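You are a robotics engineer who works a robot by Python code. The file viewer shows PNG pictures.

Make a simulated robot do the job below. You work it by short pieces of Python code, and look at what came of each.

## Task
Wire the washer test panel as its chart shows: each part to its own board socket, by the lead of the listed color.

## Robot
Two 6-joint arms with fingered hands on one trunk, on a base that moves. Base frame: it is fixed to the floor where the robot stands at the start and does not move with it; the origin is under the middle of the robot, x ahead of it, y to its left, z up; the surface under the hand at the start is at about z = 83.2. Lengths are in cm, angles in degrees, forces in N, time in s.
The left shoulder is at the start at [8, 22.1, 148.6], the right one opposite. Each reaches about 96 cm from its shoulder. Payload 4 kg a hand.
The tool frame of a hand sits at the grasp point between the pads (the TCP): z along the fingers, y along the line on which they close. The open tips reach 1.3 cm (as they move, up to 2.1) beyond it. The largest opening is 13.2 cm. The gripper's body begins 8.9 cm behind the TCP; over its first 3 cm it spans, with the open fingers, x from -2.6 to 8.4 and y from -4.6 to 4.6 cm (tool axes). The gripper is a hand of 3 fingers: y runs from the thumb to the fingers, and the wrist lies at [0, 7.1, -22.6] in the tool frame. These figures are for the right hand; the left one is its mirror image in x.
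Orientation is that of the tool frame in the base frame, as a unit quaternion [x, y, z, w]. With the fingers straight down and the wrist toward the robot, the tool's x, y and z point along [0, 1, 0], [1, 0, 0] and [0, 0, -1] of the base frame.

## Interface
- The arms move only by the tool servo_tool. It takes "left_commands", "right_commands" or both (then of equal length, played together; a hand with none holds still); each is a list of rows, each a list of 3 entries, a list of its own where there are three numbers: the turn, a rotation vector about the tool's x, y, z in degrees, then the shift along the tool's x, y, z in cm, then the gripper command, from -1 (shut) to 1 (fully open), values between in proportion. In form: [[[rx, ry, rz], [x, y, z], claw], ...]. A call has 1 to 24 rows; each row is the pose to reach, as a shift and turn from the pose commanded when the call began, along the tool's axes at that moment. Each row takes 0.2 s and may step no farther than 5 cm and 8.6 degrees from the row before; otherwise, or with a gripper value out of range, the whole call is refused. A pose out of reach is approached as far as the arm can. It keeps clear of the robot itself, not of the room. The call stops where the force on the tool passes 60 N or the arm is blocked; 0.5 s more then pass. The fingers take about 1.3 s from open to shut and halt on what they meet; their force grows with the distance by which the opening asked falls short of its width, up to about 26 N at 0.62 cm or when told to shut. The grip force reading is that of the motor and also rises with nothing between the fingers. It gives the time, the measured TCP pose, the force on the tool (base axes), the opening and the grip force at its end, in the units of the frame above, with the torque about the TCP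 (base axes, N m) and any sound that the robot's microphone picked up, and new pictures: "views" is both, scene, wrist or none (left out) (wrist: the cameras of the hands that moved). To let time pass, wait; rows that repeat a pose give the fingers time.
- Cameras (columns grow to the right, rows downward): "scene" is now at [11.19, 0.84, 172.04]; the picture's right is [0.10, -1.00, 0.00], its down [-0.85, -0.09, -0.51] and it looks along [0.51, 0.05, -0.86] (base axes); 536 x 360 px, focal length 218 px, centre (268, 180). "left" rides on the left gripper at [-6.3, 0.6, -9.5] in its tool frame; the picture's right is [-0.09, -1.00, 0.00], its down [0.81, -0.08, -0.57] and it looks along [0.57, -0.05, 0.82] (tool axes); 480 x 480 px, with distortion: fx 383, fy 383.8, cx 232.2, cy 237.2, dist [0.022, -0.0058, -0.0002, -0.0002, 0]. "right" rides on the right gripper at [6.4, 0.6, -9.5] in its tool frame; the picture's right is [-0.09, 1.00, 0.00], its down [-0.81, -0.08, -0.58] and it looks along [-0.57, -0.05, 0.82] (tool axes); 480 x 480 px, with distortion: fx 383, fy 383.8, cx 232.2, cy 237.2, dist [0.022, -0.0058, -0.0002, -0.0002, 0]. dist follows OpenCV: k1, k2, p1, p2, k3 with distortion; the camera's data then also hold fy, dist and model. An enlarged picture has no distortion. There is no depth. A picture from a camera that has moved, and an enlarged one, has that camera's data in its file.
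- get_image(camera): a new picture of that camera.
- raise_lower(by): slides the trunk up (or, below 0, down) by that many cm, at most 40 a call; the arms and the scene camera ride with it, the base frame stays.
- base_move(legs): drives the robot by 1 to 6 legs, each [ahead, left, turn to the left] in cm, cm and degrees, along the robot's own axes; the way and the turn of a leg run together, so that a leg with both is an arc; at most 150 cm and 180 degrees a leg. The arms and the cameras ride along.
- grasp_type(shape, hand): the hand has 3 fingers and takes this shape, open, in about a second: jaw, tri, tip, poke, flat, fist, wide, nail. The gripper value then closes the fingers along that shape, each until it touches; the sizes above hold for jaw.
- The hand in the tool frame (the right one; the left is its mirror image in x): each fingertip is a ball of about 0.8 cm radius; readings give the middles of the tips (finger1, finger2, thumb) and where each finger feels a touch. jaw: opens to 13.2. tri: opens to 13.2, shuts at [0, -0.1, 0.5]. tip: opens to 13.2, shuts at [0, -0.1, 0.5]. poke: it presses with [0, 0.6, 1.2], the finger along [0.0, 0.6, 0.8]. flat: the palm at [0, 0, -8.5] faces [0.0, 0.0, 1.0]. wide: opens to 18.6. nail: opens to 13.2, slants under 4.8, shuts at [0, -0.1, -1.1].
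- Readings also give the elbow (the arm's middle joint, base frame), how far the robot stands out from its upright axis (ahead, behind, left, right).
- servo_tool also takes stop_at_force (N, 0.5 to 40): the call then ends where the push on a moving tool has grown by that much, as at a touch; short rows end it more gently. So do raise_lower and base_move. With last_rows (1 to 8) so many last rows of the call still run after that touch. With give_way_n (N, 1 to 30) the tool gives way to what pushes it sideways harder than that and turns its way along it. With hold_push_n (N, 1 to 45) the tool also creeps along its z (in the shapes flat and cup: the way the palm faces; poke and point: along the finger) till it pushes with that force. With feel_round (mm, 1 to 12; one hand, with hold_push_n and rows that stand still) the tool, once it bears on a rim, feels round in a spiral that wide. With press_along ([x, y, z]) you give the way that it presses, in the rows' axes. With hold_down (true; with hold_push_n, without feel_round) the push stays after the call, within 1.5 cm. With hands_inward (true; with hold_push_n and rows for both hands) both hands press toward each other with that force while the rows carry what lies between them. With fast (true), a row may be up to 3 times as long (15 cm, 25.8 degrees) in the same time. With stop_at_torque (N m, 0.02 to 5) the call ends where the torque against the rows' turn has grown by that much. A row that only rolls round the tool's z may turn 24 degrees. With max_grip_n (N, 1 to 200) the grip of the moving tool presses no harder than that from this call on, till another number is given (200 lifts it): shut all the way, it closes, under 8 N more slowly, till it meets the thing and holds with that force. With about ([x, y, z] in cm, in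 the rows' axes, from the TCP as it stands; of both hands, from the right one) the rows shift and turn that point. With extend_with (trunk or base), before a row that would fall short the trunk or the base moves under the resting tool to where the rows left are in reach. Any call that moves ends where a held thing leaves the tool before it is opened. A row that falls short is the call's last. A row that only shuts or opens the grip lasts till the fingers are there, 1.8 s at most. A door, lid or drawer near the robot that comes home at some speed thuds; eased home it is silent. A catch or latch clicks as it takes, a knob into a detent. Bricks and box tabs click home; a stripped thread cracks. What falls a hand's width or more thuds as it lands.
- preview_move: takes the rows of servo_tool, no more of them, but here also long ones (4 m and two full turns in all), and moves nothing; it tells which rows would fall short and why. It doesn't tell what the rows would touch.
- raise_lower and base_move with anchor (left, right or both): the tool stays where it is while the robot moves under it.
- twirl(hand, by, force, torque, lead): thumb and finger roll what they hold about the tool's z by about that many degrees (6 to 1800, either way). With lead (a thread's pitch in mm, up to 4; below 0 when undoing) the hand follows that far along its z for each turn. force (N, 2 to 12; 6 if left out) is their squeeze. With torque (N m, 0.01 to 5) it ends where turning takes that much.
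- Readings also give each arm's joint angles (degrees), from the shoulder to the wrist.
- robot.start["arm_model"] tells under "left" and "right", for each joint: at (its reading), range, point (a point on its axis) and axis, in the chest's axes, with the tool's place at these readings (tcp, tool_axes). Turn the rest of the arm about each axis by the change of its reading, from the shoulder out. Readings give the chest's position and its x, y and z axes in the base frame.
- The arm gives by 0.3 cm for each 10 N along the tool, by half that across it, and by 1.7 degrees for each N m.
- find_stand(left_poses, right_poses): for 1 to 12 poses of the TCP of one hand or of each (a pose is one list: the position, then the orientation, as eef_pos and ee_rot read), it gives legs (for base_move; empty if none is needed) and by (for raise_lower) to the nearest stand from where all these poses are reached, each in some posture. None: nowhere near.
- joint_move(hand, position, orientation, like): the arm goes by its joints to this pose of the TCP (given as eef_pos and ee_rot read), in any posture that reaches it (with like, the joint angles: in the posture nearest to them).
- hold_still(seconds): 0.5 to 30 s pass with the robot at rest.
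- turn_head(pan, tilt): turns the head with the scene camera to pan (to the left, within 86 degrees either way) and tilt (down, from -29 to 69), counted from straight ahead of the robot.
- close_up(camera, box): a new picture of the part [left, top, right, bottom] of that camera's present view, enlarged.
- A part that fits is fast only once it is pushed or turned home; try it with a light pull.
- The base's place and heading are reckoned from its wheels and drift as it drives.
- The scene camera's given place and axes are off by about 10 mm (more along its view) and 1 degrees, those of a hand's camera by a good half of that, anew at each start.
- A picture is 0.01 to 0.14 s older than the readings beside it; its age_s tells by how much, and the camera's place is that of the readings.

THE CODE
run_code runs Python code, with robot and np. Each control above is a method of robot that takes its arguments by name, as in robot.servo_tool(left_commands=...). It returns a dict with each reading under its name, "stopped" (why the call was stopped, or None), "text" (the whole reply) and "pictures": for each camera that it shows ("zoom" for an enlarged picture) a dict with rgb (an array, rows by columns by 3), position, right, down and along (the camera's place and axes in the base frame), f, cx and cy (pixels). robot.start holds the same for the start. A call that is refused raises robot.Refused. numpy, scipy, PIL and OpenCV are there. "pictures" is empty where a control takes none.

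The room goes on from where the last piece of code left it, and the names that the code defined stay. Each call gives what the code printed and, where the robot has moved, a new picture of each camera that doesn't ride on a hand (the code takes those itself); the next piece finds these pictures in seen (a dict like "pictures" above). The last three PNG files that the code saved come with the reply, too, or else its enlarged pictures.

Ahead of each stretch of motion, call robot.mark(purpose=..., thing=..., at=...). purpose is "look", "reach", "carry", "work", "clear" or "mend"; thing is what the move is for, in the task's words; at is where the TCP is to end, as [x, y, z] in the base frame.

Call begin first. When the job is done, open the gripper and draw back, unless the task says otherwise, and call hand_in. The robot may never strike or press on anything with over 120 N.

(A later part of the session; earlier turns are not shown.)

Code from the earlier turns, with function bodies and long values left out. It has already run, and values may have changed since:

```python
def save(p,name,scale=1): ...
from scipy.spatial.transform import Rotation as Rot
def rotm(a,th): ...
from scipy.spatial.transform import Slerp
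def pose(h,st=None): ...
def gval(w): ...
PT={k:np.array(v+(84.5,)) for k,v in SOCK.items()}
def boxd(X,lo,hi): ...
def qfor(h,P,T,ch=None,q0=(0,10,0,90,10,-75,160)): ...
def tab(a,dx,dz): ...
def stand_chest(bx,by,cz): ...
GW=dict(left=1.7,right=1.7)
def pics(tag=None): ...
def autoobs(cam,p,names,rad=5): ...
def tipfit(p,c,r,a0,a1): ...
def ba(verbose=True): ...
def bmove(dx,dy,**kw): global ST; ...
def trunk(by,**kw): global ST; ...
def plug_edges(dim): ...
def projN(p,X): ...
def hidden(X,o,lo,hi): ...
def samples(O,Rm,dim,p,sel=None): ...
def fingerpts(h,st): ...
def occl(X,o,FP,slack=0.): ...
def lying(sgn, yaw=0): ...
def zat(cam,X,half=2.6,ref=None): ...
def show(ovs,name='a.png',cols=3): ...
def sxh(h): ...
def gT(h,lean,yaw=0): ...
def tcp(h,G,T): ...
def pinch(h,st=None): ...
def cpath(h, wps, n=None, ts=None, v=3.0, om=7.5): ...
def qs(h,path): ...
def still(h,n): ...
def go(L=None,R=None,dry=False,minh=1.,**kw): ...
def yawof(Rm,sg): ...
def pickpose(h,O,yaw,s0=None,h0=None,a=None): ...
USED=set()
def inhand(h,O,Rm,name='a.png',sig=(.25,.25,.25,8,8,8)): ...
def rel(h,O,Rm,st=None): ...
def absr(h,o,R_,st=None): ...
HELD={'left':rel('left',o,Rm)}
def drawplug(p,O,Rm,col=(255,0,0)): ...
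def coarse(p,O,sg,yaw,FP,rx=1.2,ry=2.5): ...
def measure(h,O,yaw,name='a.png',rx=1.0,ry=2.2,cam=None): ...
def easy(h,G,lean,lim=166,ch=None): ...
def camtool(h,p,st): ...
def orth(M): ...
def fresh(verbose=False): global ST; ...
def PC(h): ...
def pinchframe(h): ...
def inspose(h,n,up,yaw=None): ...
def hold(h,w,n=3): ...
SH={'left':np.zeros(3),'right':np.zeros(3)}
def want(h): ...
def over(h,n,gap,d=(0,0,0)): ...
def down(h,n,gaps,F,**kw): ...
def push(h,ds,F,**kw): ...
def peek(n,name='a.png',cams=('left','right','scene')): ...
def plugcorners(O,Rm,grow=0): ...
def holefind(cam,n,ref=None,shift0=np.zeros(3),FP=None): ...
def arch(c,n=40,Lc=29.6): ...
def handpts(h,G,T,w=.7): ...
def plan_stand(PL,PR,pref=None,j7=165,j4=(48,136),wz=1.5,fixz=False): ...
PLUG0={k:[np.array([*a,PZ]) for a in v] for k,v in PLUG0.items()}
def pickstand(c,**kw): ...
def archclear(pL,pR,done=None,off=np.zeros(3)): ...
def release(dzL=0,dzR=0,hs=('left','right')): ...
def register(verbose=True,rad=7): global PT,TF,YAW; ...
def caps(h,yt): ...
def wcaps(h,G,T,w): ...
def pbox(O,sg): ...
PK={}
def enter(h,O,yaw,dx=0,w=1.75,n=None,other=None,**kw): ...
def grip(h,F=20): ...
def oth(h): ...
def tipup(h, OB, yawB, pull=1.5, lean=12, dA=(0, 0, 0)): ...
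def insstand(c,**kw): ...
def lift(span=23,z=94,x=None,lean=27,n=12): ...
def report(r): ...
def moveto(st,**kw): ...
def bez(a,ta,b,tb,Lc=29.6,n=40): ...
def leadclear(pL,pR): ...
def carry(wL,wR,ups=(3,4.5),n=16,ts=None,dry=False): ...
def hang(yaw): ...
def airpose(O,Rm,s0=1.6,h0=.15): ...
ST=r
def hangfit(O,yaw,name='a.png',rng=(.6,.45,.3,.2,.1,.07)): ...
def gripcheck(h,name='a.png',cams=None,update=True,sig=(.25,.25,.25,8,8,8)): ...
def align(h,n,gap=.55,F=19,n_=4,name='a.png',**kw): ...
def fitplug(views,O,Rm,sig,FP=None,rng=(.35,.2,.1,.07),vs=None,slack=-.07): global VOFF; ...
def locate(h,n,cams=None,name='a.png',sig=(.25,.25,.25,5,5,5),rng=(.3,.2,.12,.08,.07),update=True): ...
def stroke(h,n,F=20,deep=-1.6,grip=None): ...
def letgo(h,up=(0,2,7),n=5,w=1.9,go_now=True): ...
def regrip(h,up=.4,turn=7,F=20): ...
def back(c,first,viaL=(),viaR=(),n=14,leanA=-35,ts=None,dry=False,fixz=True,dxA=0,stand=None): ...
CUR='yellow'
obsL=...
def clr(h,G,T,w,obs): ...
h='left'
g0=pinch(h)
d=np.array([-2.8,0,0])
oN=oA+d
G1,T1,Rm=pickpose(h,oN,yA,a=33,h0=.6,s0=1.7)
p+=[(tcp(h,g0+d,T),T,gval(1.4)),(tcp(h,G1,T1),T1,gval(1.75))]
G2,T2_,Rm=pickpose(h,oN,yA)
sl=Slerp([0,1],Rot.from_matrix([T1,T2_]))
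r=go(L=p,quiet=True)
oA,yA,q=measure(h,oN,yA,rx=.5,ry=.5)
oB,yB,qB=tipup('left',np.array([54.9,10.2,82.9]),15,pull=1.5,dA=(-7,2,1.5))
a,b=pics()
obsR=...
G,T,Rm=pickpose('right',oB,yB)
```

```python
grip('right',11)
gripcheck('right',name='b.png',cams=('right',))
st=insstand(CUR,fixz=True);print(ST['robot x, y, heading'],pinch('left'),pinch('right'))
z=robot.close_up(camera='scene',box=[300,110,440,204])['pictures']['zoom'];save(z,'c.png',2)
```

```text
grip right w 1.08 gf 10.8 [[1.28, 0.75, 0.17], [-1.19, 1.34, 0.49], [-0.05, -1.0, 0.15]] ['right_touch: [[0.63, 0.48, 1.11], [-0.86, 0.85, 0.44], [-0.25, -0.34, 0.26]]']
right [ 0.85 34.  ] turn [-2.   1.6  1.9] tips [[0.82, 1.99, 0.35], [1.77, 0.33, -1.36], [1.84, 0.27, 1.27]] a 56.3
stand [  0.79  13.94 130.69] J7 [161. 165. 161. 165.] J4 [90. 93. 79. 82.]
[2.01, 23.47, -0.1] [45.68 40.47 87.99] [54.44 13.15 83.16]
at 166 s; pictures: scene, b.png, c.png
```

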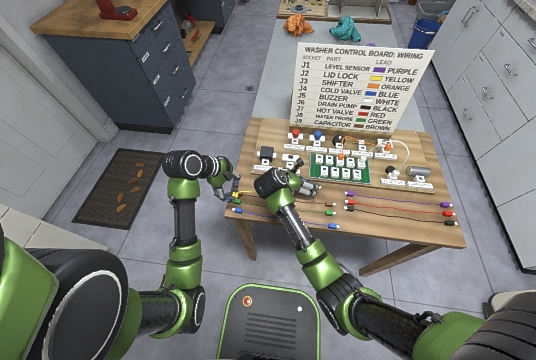

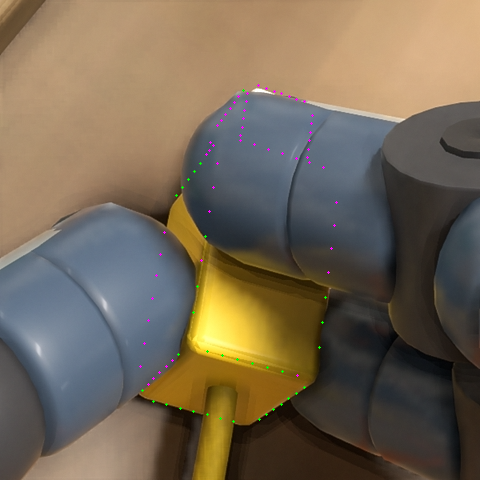

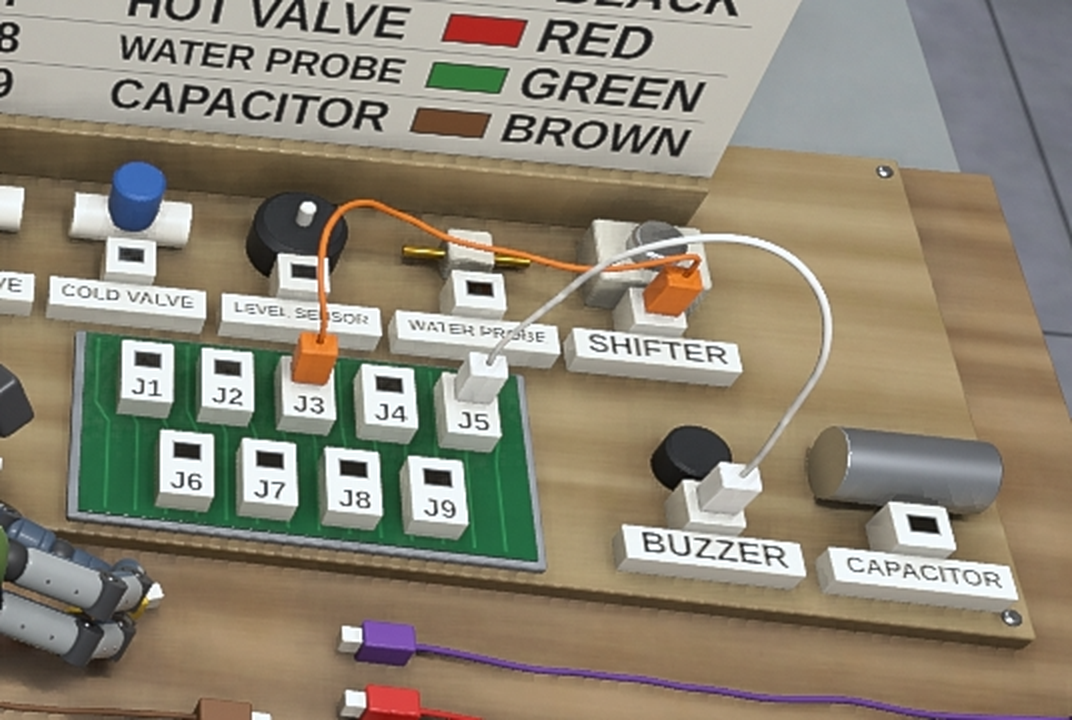

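```python
robot.mark(purpose='carry',thing='yellow lead to LID LOCK and J2',at=tcp('left',*inspose('left','lid',0)).tolist())
lift(span=22,z=94.5,x=51,n=14)
st[0]=2.0
moveto(st);register(rad=10);report(ST)
print(pinch('left'),pinch('right'))
carry([],[],ups=(3,4),n=10,dry=True) if 0 else None
try: carry([(58,25,93.5)],[(61,7.5,94.5)],ups=(3,4.5),n=10,dry=True)
except Exception as e: print(e)
```

```text
n=14 hands 6.2 chart 23.4 span 23.0-29.0 | left step [1.1 1.7] J4 118..130 J6>-100 J7<166 | right step [1.  7.8] J4 99..117 J6>-100 J7<165 
None {'left': (0.83, 5.3, [0.1, 0.3, -0.6]), 'right': (0.61, 11.7, [0.2, 0.4, -0.4])} []
base [1.94, 13.89, -0.0] None
register [-0.11 -0.92 -0.7 ] ['J1', 'J2', 'J6', 'J8', 'cold', 'hot', 'lid'] res 0.009 0.07
None {'left': (0.83, 4.4, [-0.5, -0.1, -0.4]), 'right': (0.54, 10.6, [-0.1, -0.6, 0.3])} []
[51.12 28.27 94.55] [50.82  6.36 94.43]
arches [('left', (9, None, None)), ('right', (np.float64(-1.4), 'orange', 8))]
lead 15or 13or 12or 10or 9or 7or 6or 5or 4or 4or
n=10 hands 14.1 chart 11.1 span 17.7-22.0 | left step [1.4 2.3] J4 95..115 J6>-98 J7<165 | right step [1.8 3.2] J4 86..112 J6>-96 J7<167
at 171 s; pictures: scene, 791_zoom.png, 792_zoom.png
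```

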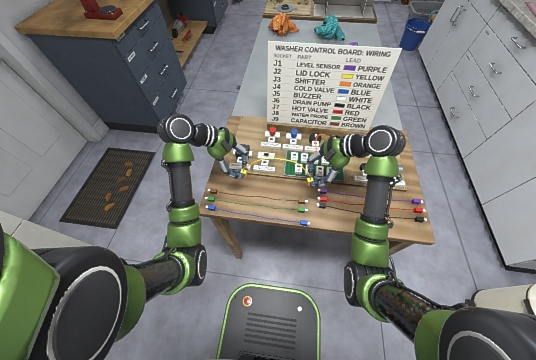

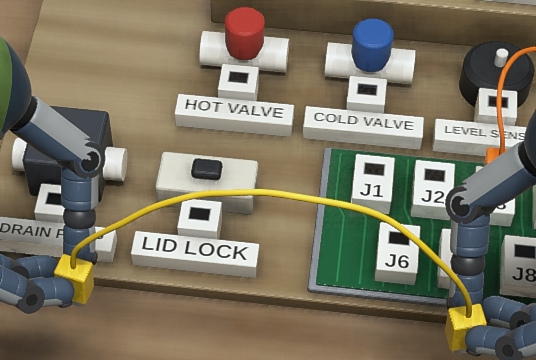

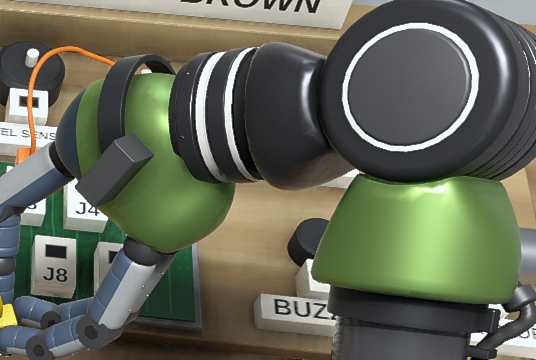

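```python
ov1=gripcheck('left',name=None);ov2=gripcheck('right',name=None);show(ov1+ov2,'a.png',cols=2)
a,b=pics(); show([np.asarray(a['rgb']).astype('uint8'),np.asarray(b['rgb']).astype('uint8')],'c.png')
print([l for l in ST['text'].split('\n') if '_touch' in l])
```

```text
left [ 0.67 88.  ] turn [-3.   4.9 -1.3] tips [[0.67, 1.45, -0.14], [1.47, -0.27, 1.3], [1.67, -0.17, -1.19]] a 58.8
right [ 0.73 82.  ] turn [ 2.2 -1.7  3.2] tips [[1.11, 1.84, 0.72], [1.8, 0.27, -1.31], [1.83, 0.29, 1.38]] a 59.8
['left_touch: [-, [0.96, 0.66, 0.57], [0.27, -0.6, 0.39]]', 'right_touch: [[0.75, 0.21, 1.14], [-0.95, 0.88, 0.49], [-0.3, -0.34, 0.43]]']
at 171 s; pictures: a.png, c.png
```

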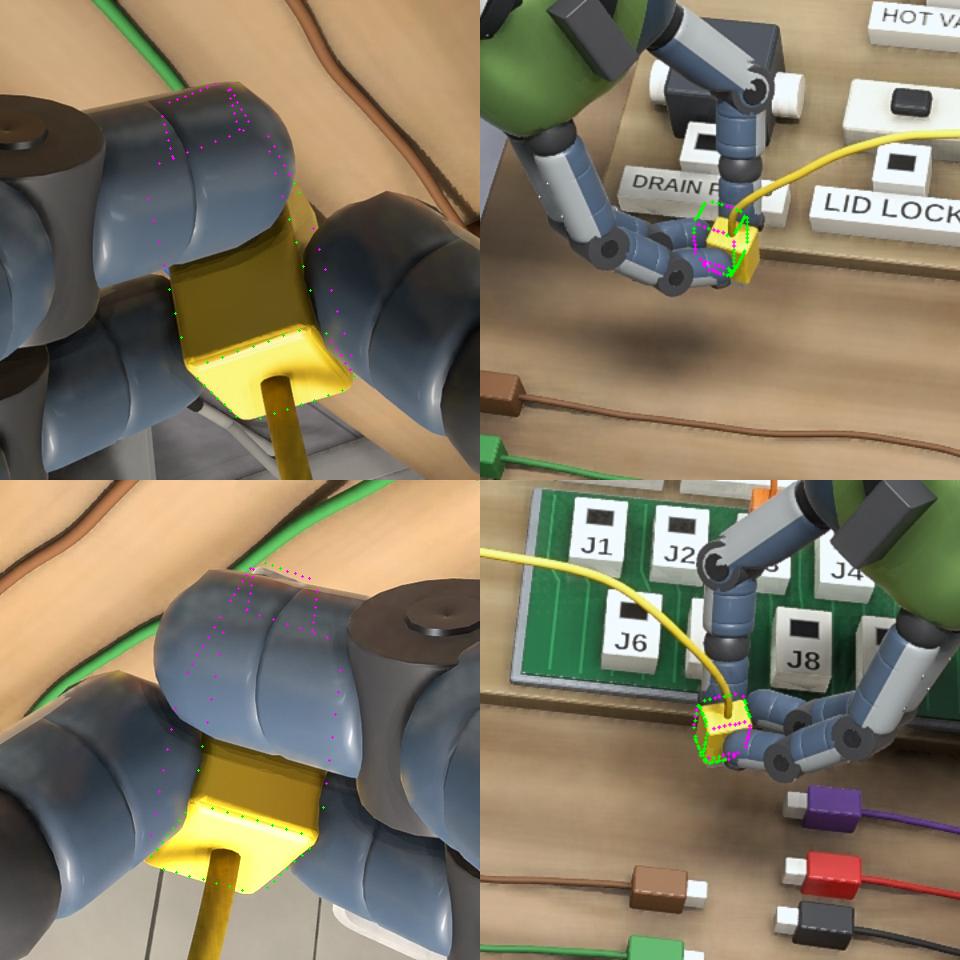

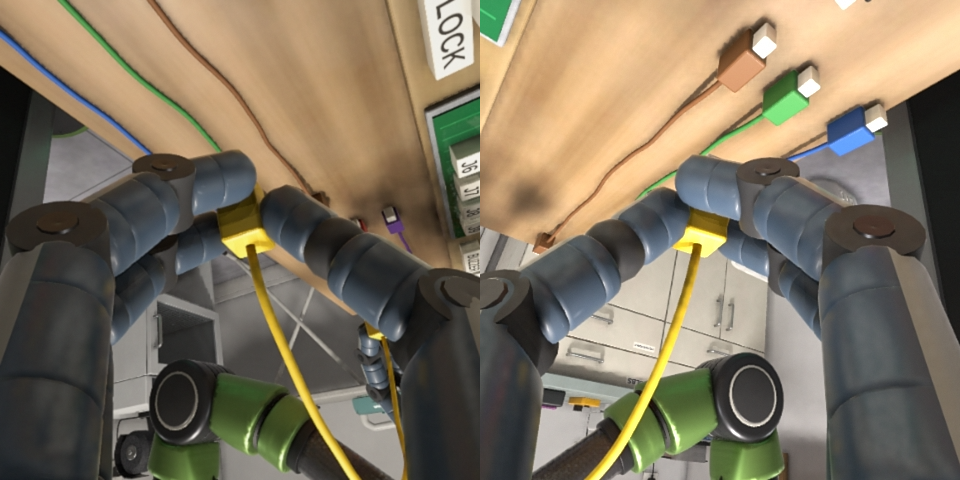

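```python
gripcheck('left',name=None,cams=('left',));gripcheck('right',name=None,cams=('right',))
carry([(57.5,26,94)],[(61,9,95.5)],ups=(3,4.5),n=11,ts=[.55,1])
o,R_,q=locate('left','lid')
```

```text
left [ 0.84 38.  ] turn [ 0.3 -1.6 -0.1] tips [[0.69, 1.48, -0.13], [1.53, -0.23, 1.3], [1.66, -0.14, -1.19]] a 58.8
right [ 1. 27.] turn [-2.1  2.2  0. ] tips [[1.12, 1.92, 0.76], [1.88, 0.41, -1.29], [1.81, 0.35, 1.39]] a 59.4
arches [('left', (9, None, None)), ('right', (np.float64(-0.7), 'orange', 9))]
lead 15or 14or 12or 11or 10or 9or 8or 7or 6or 5or 4or
n=11 hands 14.1 chart 11.1 span 17.7-21.8 | left step [1.5 2. ] J4 95..115 J6>-98 J7<165 | right step [2.1 4. ] J4 86..112 J6>-97 J7<167 
None {'left': (0.83, 4.7, [0.9, -0.1, -0.2]), 'right': (0.53, 11.2, [0.8, 0.4, 0.2])} []
left:lid [-0.37 -0.2   0.12] 0.90 right:drain [-0.36  0.07  0.05] 0.84 scene:lid [-0.   -0.01 -0.  ] 0.85
left lid tip - hole [-0.13  0.23  2.56] tilt [-3.8  1.4 -0.6] vs expected [-0.13 -0.05 -0.1 ] [  0.71 179.  ] voff [ 0.18  0.01  0.01 -0.08 -0.01  0.01]
at 174 s; pictures: scene, a.png
```

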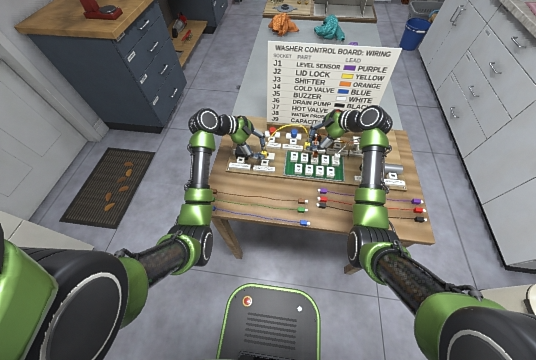

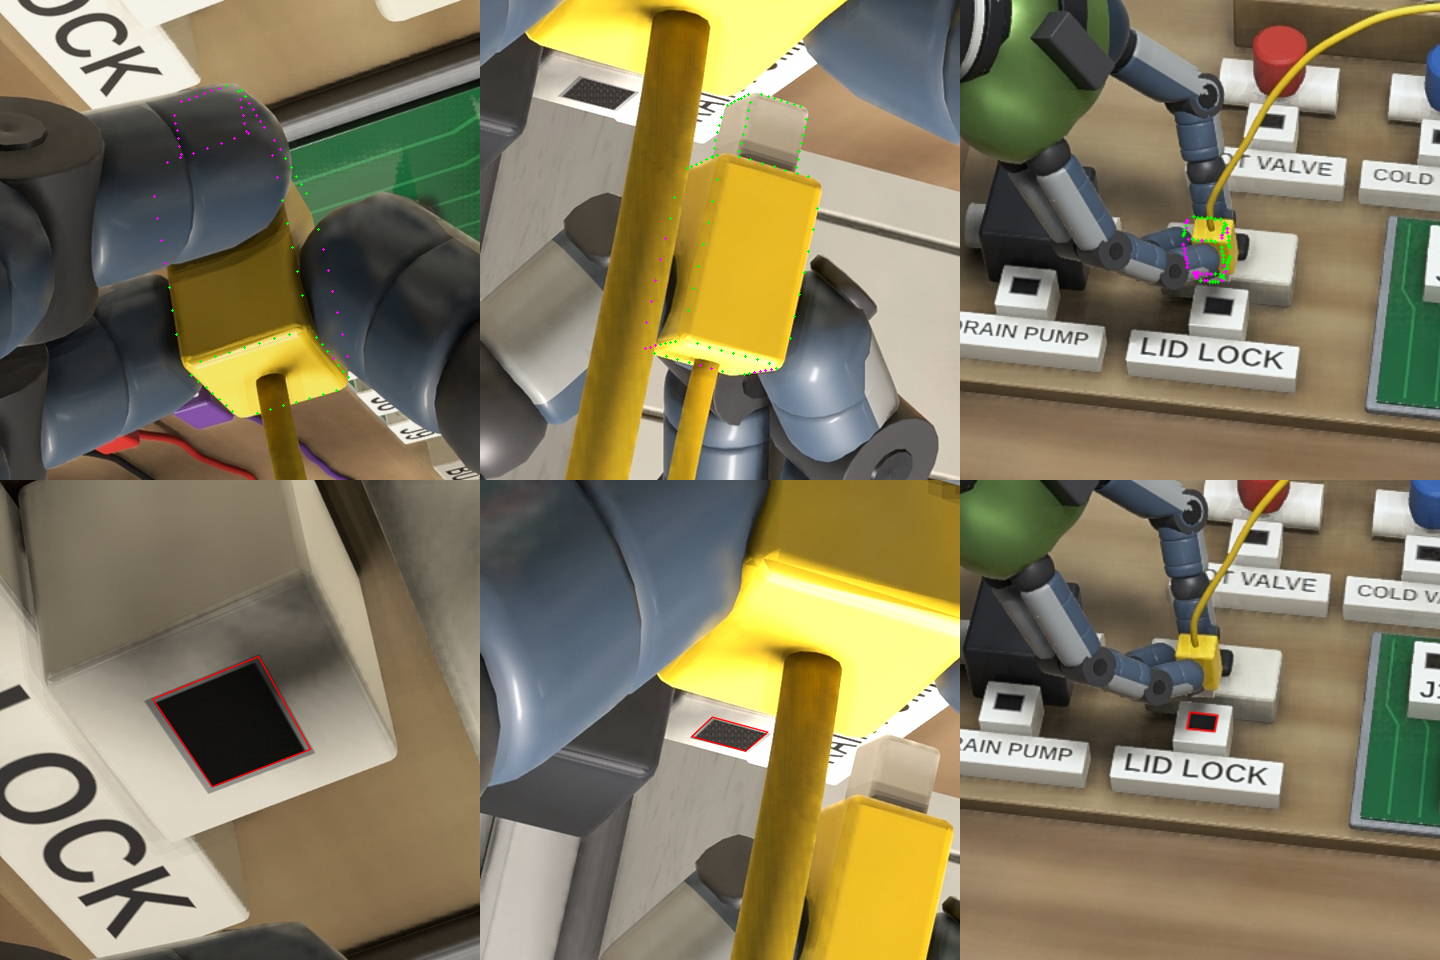

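```python
o,R_,q=align('left','lid',gap=.55,F=15)
```

```text
None {'left': (0.62, 7.2, [0.1, -0.1, -0.4]), 'right': (0.54, 11.5, [-0.7, 1.0, 0.4])} []
left:J1 [-0.35 -0.21  0.14] 0.93 right:J1 [-0.4   0.06  0.04] 0.74 scene:drain [-0.01  0.06  0.01] 0.81
left lid tip - hole [ 0.11 -0.48  0.34] tilt [-1.4 -0.1  0.7] vs expected [-0.02 -0.23 -0.04] [  0.86 131.  ] voff [ 0.07 -0.01  0.02  0.02 -0.    0.  ]
at 175 s; pictures: scene, a.png
```

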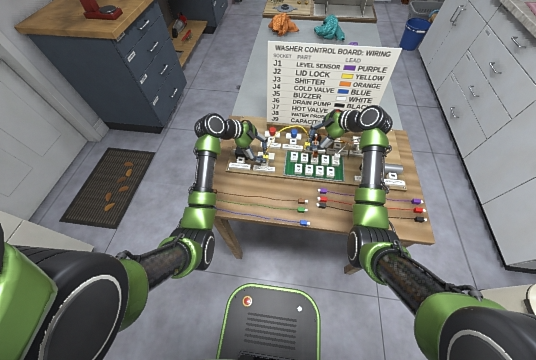

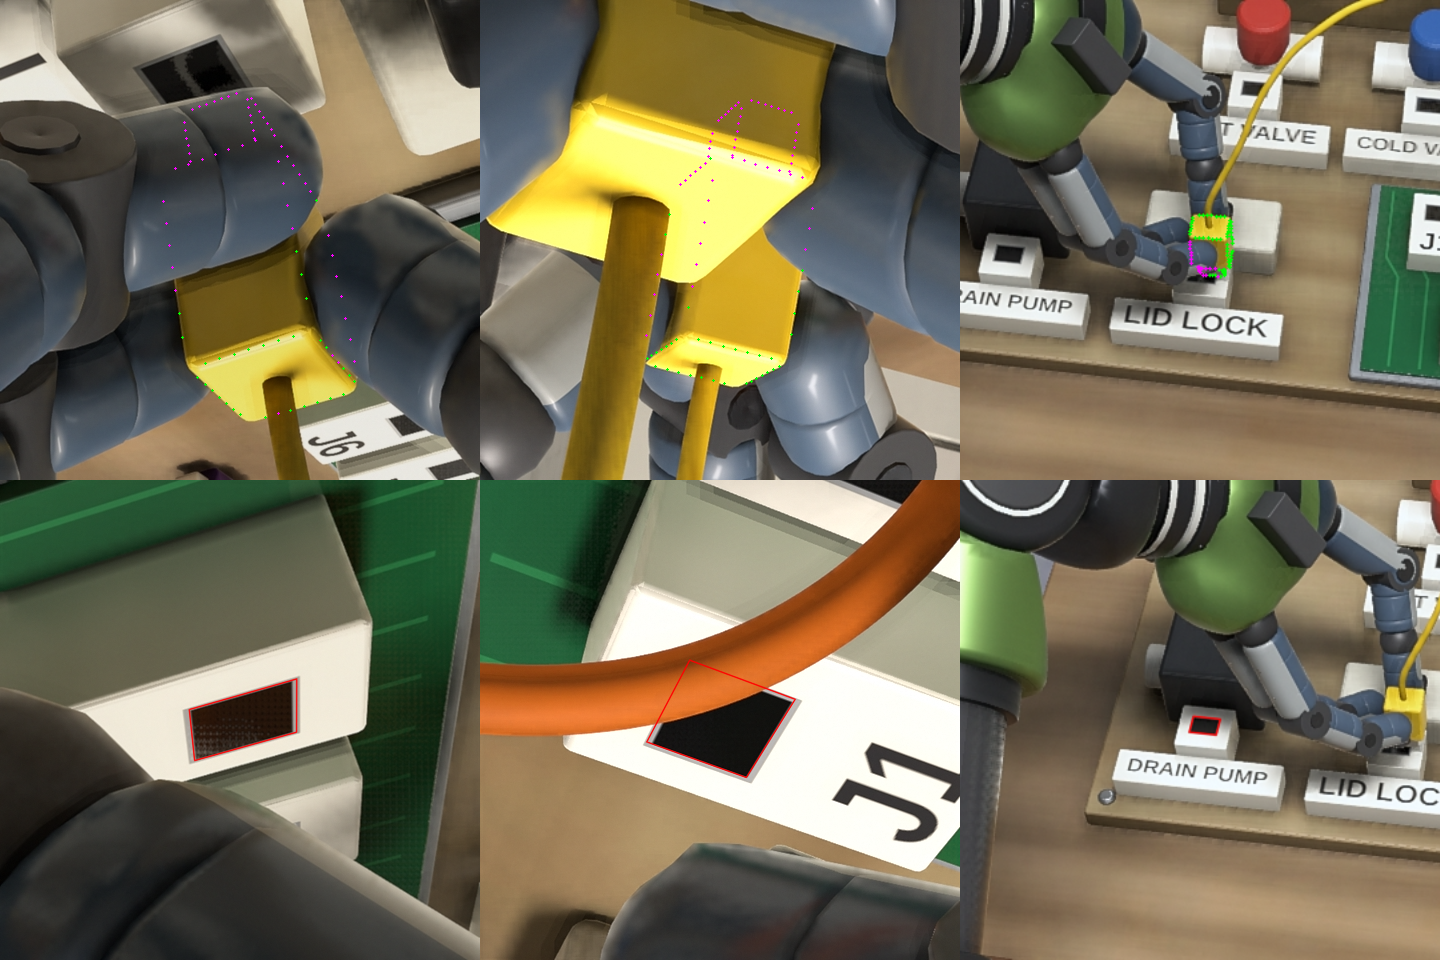

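```python
h='left';n='lid'
robot.mark(purpose='work',thing=f'{CUR} plug into {n}',at=tcp(h,*over(h,n,-.9)).tolist())
G,T=over(h,n,.35);r=go(L=[(tcp(h,G,T),T,gval(GW[h]))]*2,quiet=True);fresh();report(r)
o,R_,q=locate(h,n)
```

```text
None {'left': (0.62, 6.7, [0.2, -0.7, -0.2]), 'right': (0.54, 10.8, [0.2, -0.1, -1.1])} []
left:J1 [-0.22 -0.2   0.14] 0.92 right:hot [-0.24  0.04  0.06] 0.95 scene:drain [-0.01  0.05  0.  ] 0.82
left lid tip - hole [-0.01 -0.07  0.35] tilt [-1.   0.5  0.3] vs expected [ 0.   -0.08 -0.05] [  0.77 132.  ] voff [ 0.05  0.02 -0.05  0.02 -0.    0.01]
at 176 s; pictures: scene, a.png
```

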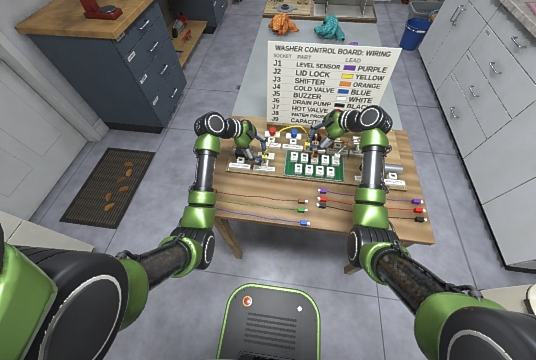

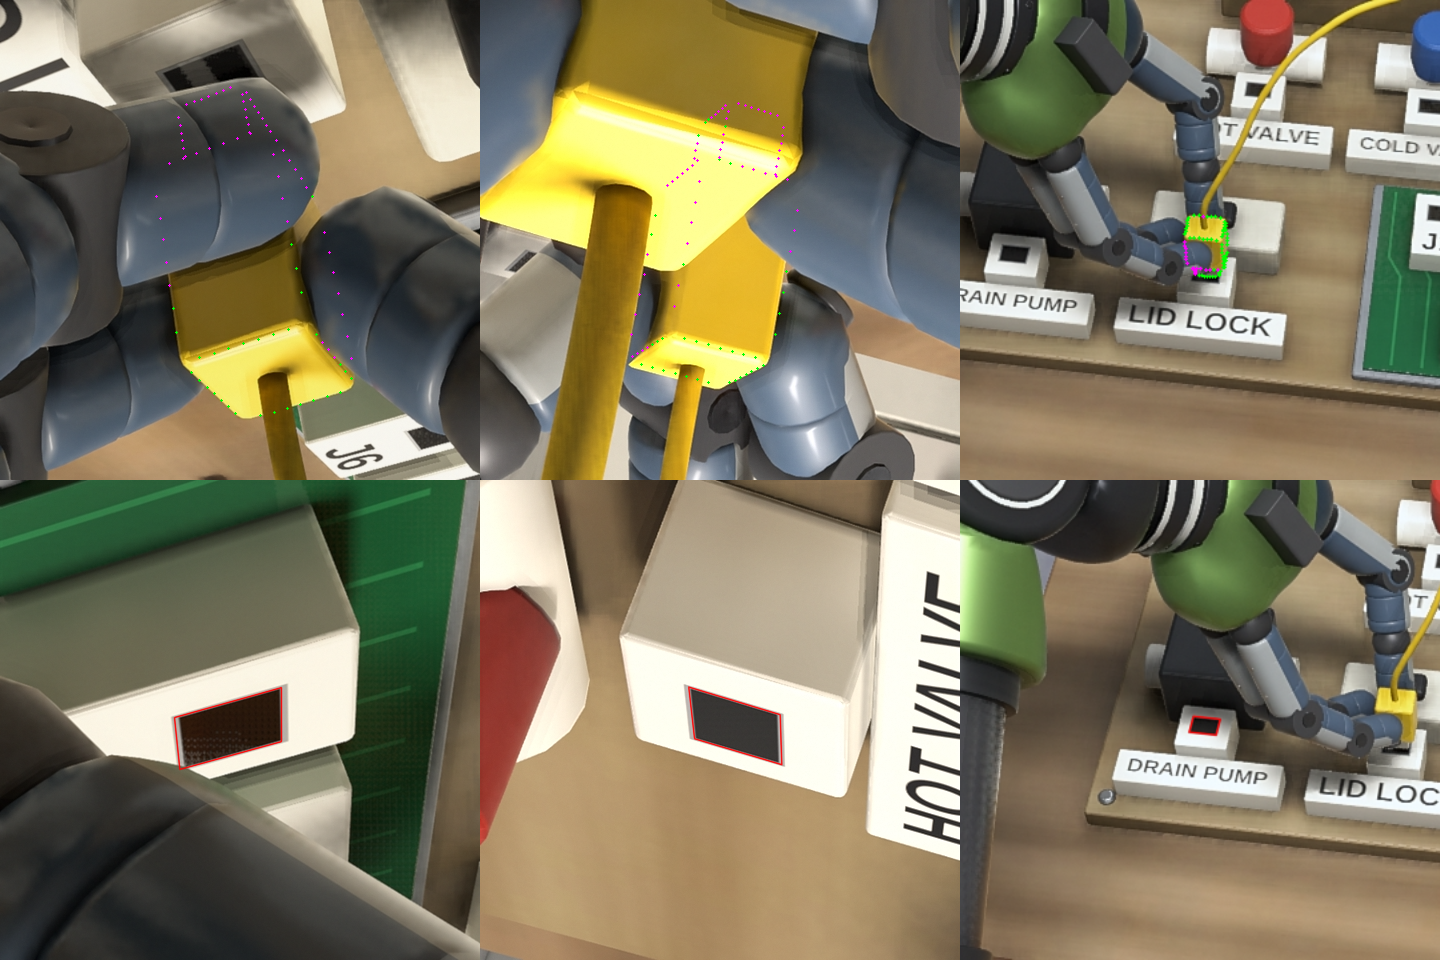

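```python
def stroke(h,n,F=20,deep=-1.6,grip=None):
    robot.mark(purpose='work',thing=f'{CUR} plug into {n}',at=tcp(h,*over(h,n,-.9)).tolist())
    O,Rm=absr(h,*HELD[h]);g0=O[2]+SH[h][2]-PT[n][2]-.9;path=[]
    for g in [.4,.2,0,-.25,-.55,-.85,-1.15,(deep-1.15)/2,deep]:
        if g>g0: continue
        G,T=over(h,n,g);path.append((tcp(h,G,T),T,gval(GW[h])))
    kw=dict(max_grip_n=grip) if grip else {}
    r=go(**{h[0].upper():path},stop_at_force=F,quiet=True,**kw);fresh();report(r)
    O,Rm=absr(h,*HELD[h]);print('shoulder over socket (by the hand)',O+SH[h]-PT[n],[l for l in r['text'].split('\n') if l.startswith(h+'_touch')]);ok='snap' in r['text']
    if ok: USED.add(n)
    return ok
ok=stroke('left','lid',grip=20);print(ok);peek('lid')
```

```text
n=8 hands 14.5 chart 11.2 span 18.1-18.5 | left step [0.3 1.2] J4 94..96 J6>-77 J7<163 
None {'left': (0.62, 20.0, [1.1, 0.3, 11.7]), 'right': (0.54, 10.8, [-1.3, -0.4, 0.2])} []
shoulder over socket (by the hand) [0.17 0.18 0.02] ['left_touch: [-, [0.89, 0.93, 0.44], [0.22, -0.4, 0.32]]']
False
at 178 s; pictures: scene, a.png
```

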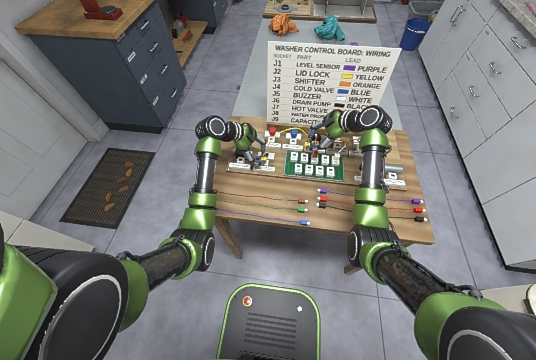

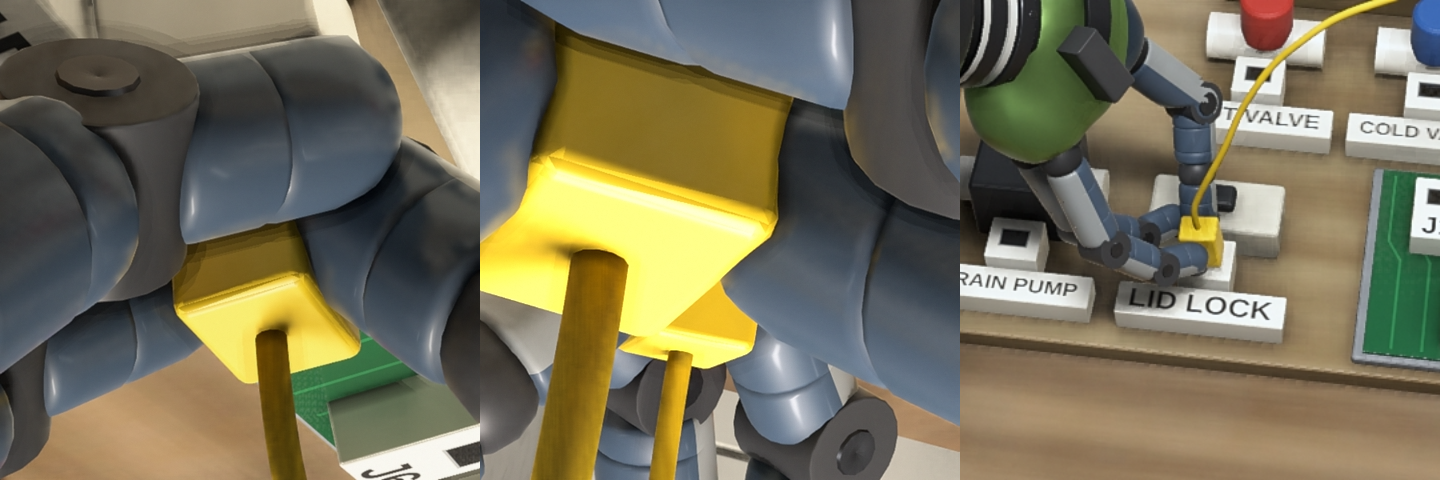

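```python
r=push('left',[.2,.4,.6],10,quiet=True);report(r);print([l for l in r['text'].split('\n') if l.startswith('left_touch')])
o,R_,q=locate('left','lid',update=False)
```

```text
moved [-0.01 -0.14 -0.44] [-0.09, 0.14, 0.01] [[-1.22, -0.18, -0.03], [1.24, 1.27, 0.54], [0.04, -0.91, 0.2]]
None {'left': (0.79, 20.0, [0.1, -1.7, 19.0]), 'right': (0.57, 10.7, [-0.2, 0.2, -0.4])} ['heard: snap']
['left_touch: [-, [0.86, 0.77, 0.53], [0.16, -0.47, 0.19]]']
left:J6 [-0.28 -0.18  0.1 ] 0.95 right:J1 [-0.35  0.04  0.08] 0.76 scene:drain [-0.02  0.06  0.  ] 0.76
left lid tip - hole [ 0.19  0.1  -1.06] tilt [-2.1 -2.2  2.3] vs expected [0.05 0.08 0.3 ] [  0.83 114.  ] voff [-0.01  0.11 -0.21 -0.04  0.    0.01]
at 179 s; pictures: scene, a.png
```

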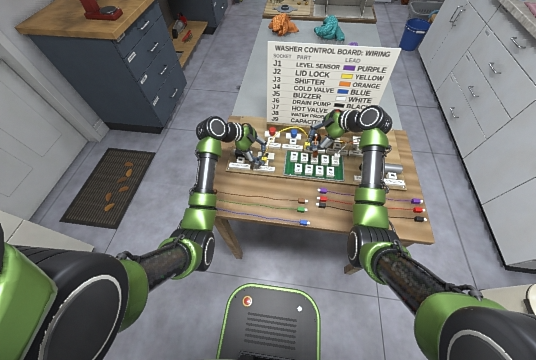

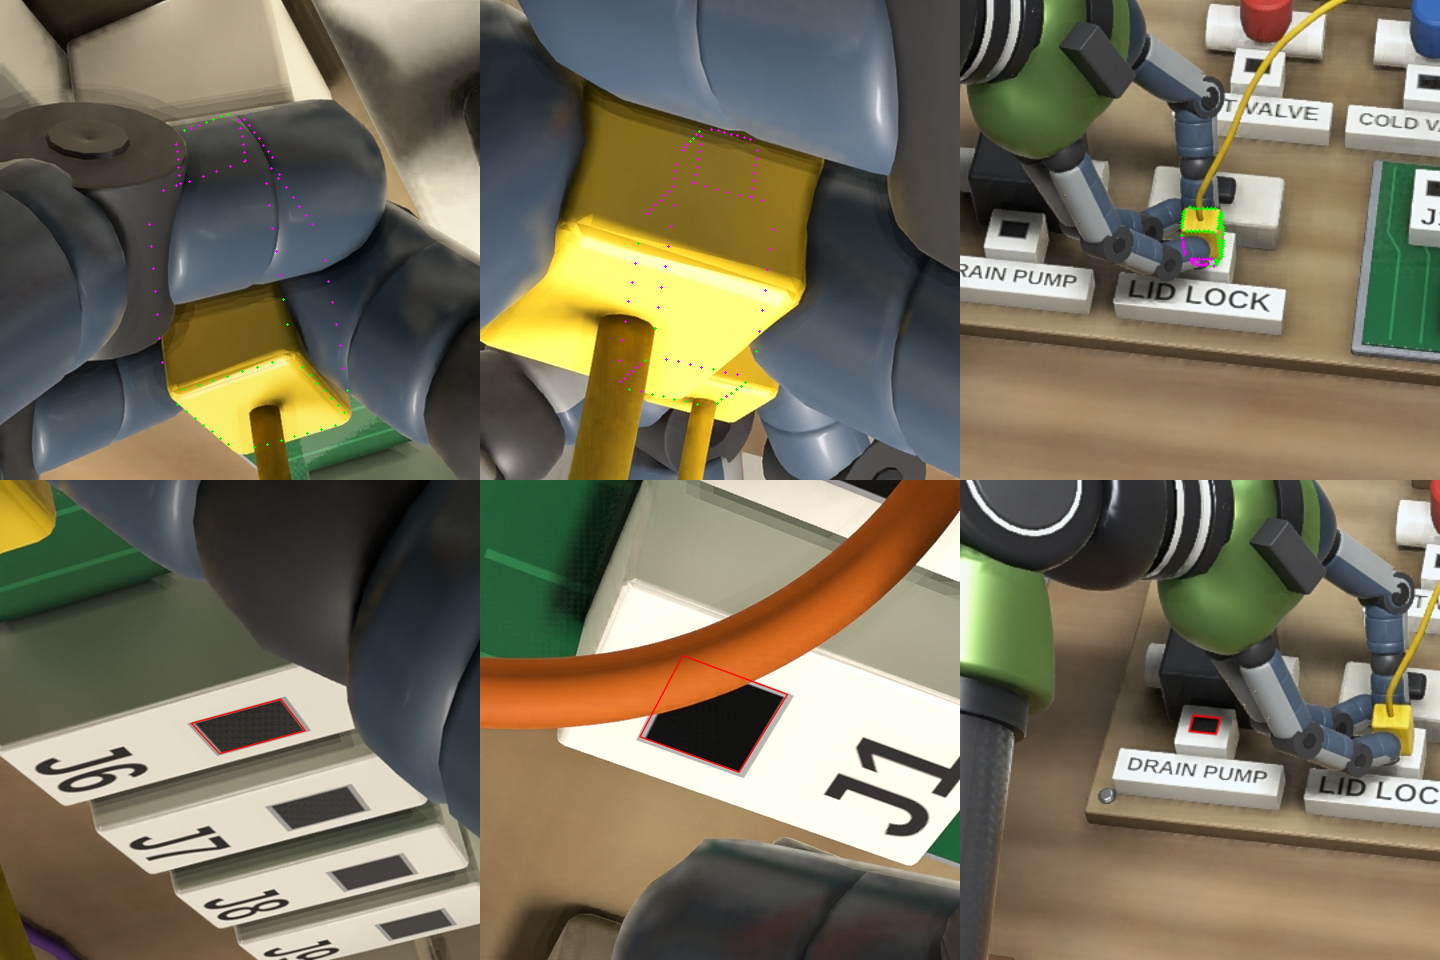

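```python
USED.add('lid');letgo('left',up=(0,2,7))
o,R_,q=locate('right','J2')
a,b=pics(); show([np.asarray(a['rgb']).astype('uint8'),np.asarray(b['rgb']).astype('uint8')],'c.png')
```

```text
n=10 hands 13.9 chart 11.3 span 18.0-19.7 | left step [1.2 1.8] J4 95..98 J6>-86 J7<167 
None {'left': (1.93, 0.0, [0.4, 0.8, -1.4]), 'right': (0.55, 10.7, [0.5, -0.8, -0.8])} []
right:J2 [-0.42  0.01  0.07] 0.78 left:J2 [-0.2  -0.1  -0.06] 0.91 scene:J2 [-0.01 -0.01 -0.01] 0.88
right J2 tip - hole [-0.01  0.14  3.8 ] tilt [ 5.  -1.4 -1.5] vs expected [-0.01 -0.09  0.  ] [  0.8 103. ] voff [-0.01  0.   -0.    0.01]
at 182 s; pictures: scene, a.png, c.png
```

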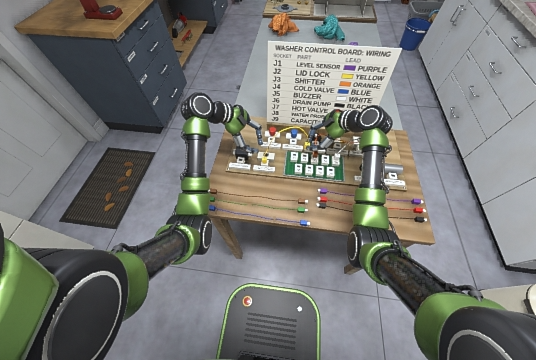

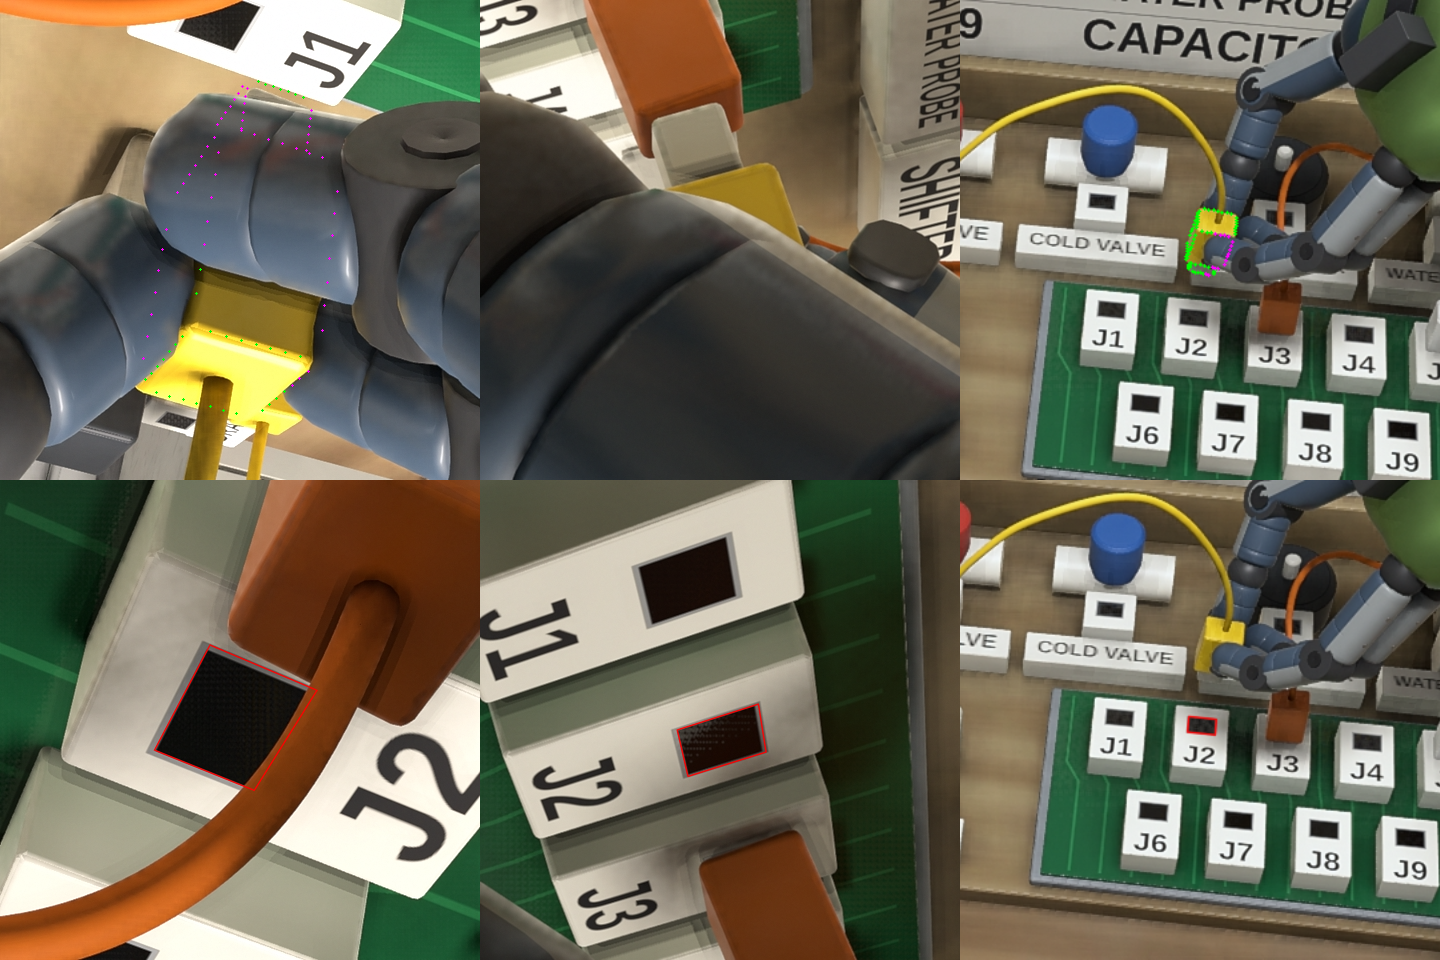

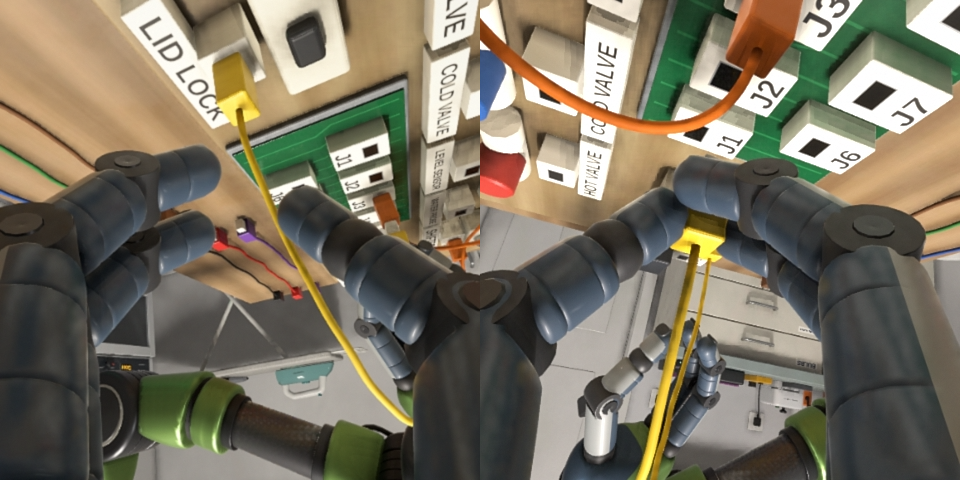

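```python
o,R_,q=align('right','J2',gap=.5,F=17,n_=5)
G,T=over('right','J2',-.9);pb=PT['J3']-SH['right']
print(clr('right',G,T,.7,{'or':(pb+[-.7,-.9,0],pb+[.7,.9,2.4])}),[l for l in ST['text'].split('\n') if l.startswith('right_touch')])
```

```text
None {'left': (1.93, 0.1, [0.0, -0.5, -0.6]), 'right': (0.52, 17.0, [0.4, 1.1, 0.1])} []
right:J7 [-0.43  0.01  0.08] 0.94 left:J1 [-0.22 -0.11 -0.03] 0.94 scene:J1 [-0.01 -0.03 -0.01] 0.89
right J2 tip - hole [ 0.07 -0.17  0.41] tilt [-0.7 -3.1 -5.5] vs expected [ 0.01 -0.14  0.04] [  0.89 160.  ] voff [-0.02  0.01  0.01  0.02  0.01  0.  ]
{'or': (-1.0, 'spare')} ['right_touch: [-, [-0.86, 0.87, 0.47], [-0.23, -0.38, 0.39]]']
at 184 s; pictures: scene, a.png
```

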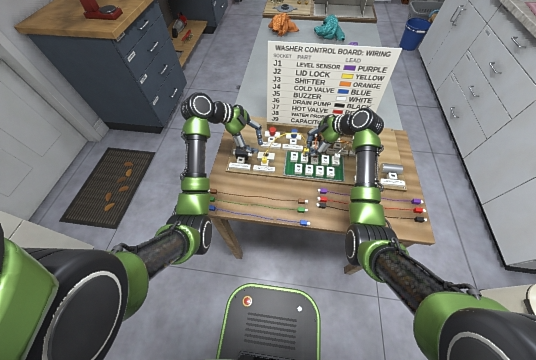

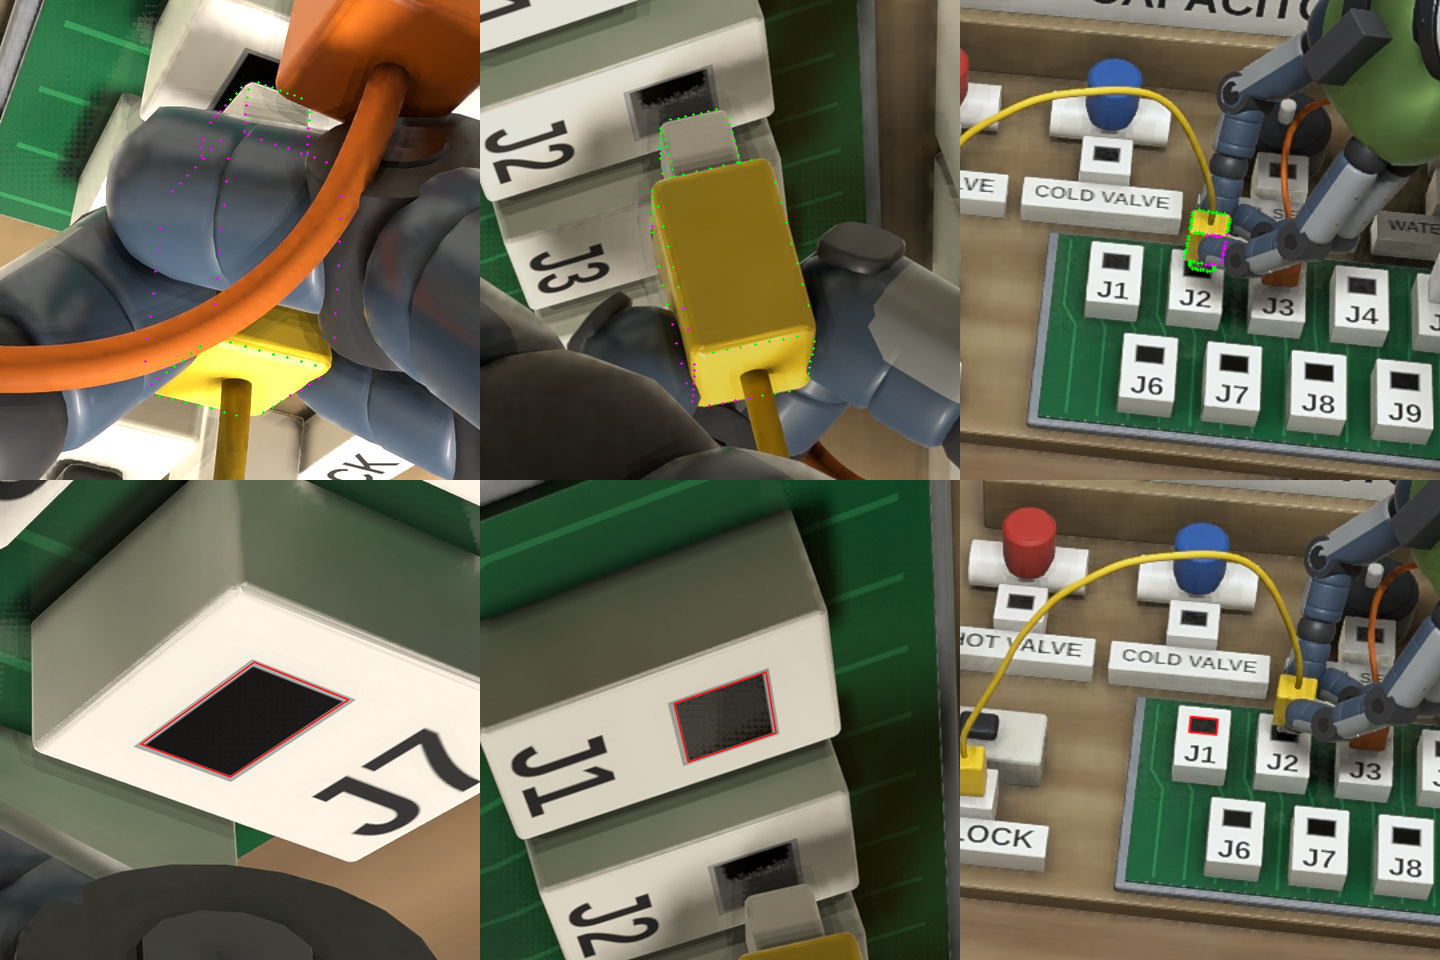

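```python
print(ST['right_fingertips'])
def sparecaps(h,G,T,yt):
    P=tcp(h,G,T);v=caps(h,yt)['spare'];return np.c_[v[:,:3]@T.T+P,v[:,3]]
h='right';n='J2';yt=ST['right_fingertips'][0][1]
O,Rm=absr(h,*HELD[h]);P,T=pose(h);print('tips',[(Rm.T@(P+T@np.array(t)-O)).round(2).tolist() for t in ST[h+'_fingertips']],'a',np.degrees(np.arcsin(-(Rm[:,0]@T[:,2]))))
for turn in(0,-10,-20,-28,10):
    out=[]
    for g in(.4,0,-.3,-.6,-.9):
        G,T=over(h,n,g);T=rotm([1,0,0],np.radians(turn))@T
        out.append([round(float(boxd(sparecaps(h,G,T,y_),pb+[-.7,-.9,0],pb+[.7,.9,2.4])),2) for y_ in(yt,.8)])
    print(turn,round(np.degrees(np.arcsin(-T[2,2]))),out)
```

```text
[[1.24, 0.0, 0.1], [-1.16, 1.26, 0.51], [-0.01, -0.89, 0.28]]
tips [[1.14, 1.51, 1.25], [1.91, 0.34, -1.11], [1.74, 0.09, 1.32]] a 57.77547699475302
0 58 [[0.07, -0.25], [-0.25, -0.56], [-0.49, -0.81], [-0.71, -0.97], [-0.85, -1.1]]
-10 67 [[0.34, 0.02], [0.07, -0.25], [-0.13, -0.45], [-0.32, -0.63], [-0.51, -0.78]]
-20 75 [[0.57, 0.22], [0.34, 0.02], [0.18, -0.14], [0.02, -0.31], [-0.14, -0.47]]
-28 78 [[0.69, 0.32], [0.5, 0.16], [0.37, 0.03], [0.24, -0.09], [0.11, -0.21]]
10 48 [[-0.3, -0.62], [-0.62, -0.91], [-0.88, -1.08], [-0.99, -1.17], [-1.26, -1.17]]
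at 184 s; pictures: none, as the robot has not moved
```

```python
def slant(h,n,gap,deg,d=(0,0,0)):
    # plug and hand turned together about the nose tip
    G,T=over(h,n,gap,d);tip=PT[n]-SH[h]+[0,0,gap]+np.array(d);Rr=rotm([1,0,0],np.radians(deg));return tip+Rr@(G-tip),Rr@T
h='right';n='J2'
robot.mark(purpose='work',thing='yellow plug into J2',at=tcp(h,*over(h,n,-.9)).tolist())
p=[]
for g,dg in((.45,-4),(.35,-8),(.3,-8)):
    G,T=slant(h,n,g,dg);p.append((tcp(h,G,T),T,gval(GW[h])))
r=go(R=p,quiet=True);fresh();report(r)
o,R_,q=locate(h,n)
G,T=over(h,n,-.9);T=rotm([1,0,0],np.radians(-23))@T;print(qfor(h,tcp(h,G,T),T))
```

```text
None {'left': (1.93, 0.0, [-1.0, 0.7, -0.3]), 'right': (0.46, 16.4, [-1.1, -0.9, -0.8])} []
right:J7 [-0.34 -0.   -0.03] 0.93 left:J1 [-0.23 -0.12 -0.02] 0.91 scene:J1 [-0.   -0.02 -0.  ] 0.89
right J2 tip - hole [ 0.01 -0.02  0.23] tilt [-7.5  0.  -0.1] vs expected [ 0.03 -0.04  0.06] [  0.86 162.  ] voff [-0.02 -0.01 -0.02  0.03  0.   -0.  ]
(array([ -9.21,  33.79,   0.  ,  77.14,  21.27, -82.52, 164.5 ]), np.float64(2.1675862340808777e-14))
at 185 s; pictures: scene, a.png
```

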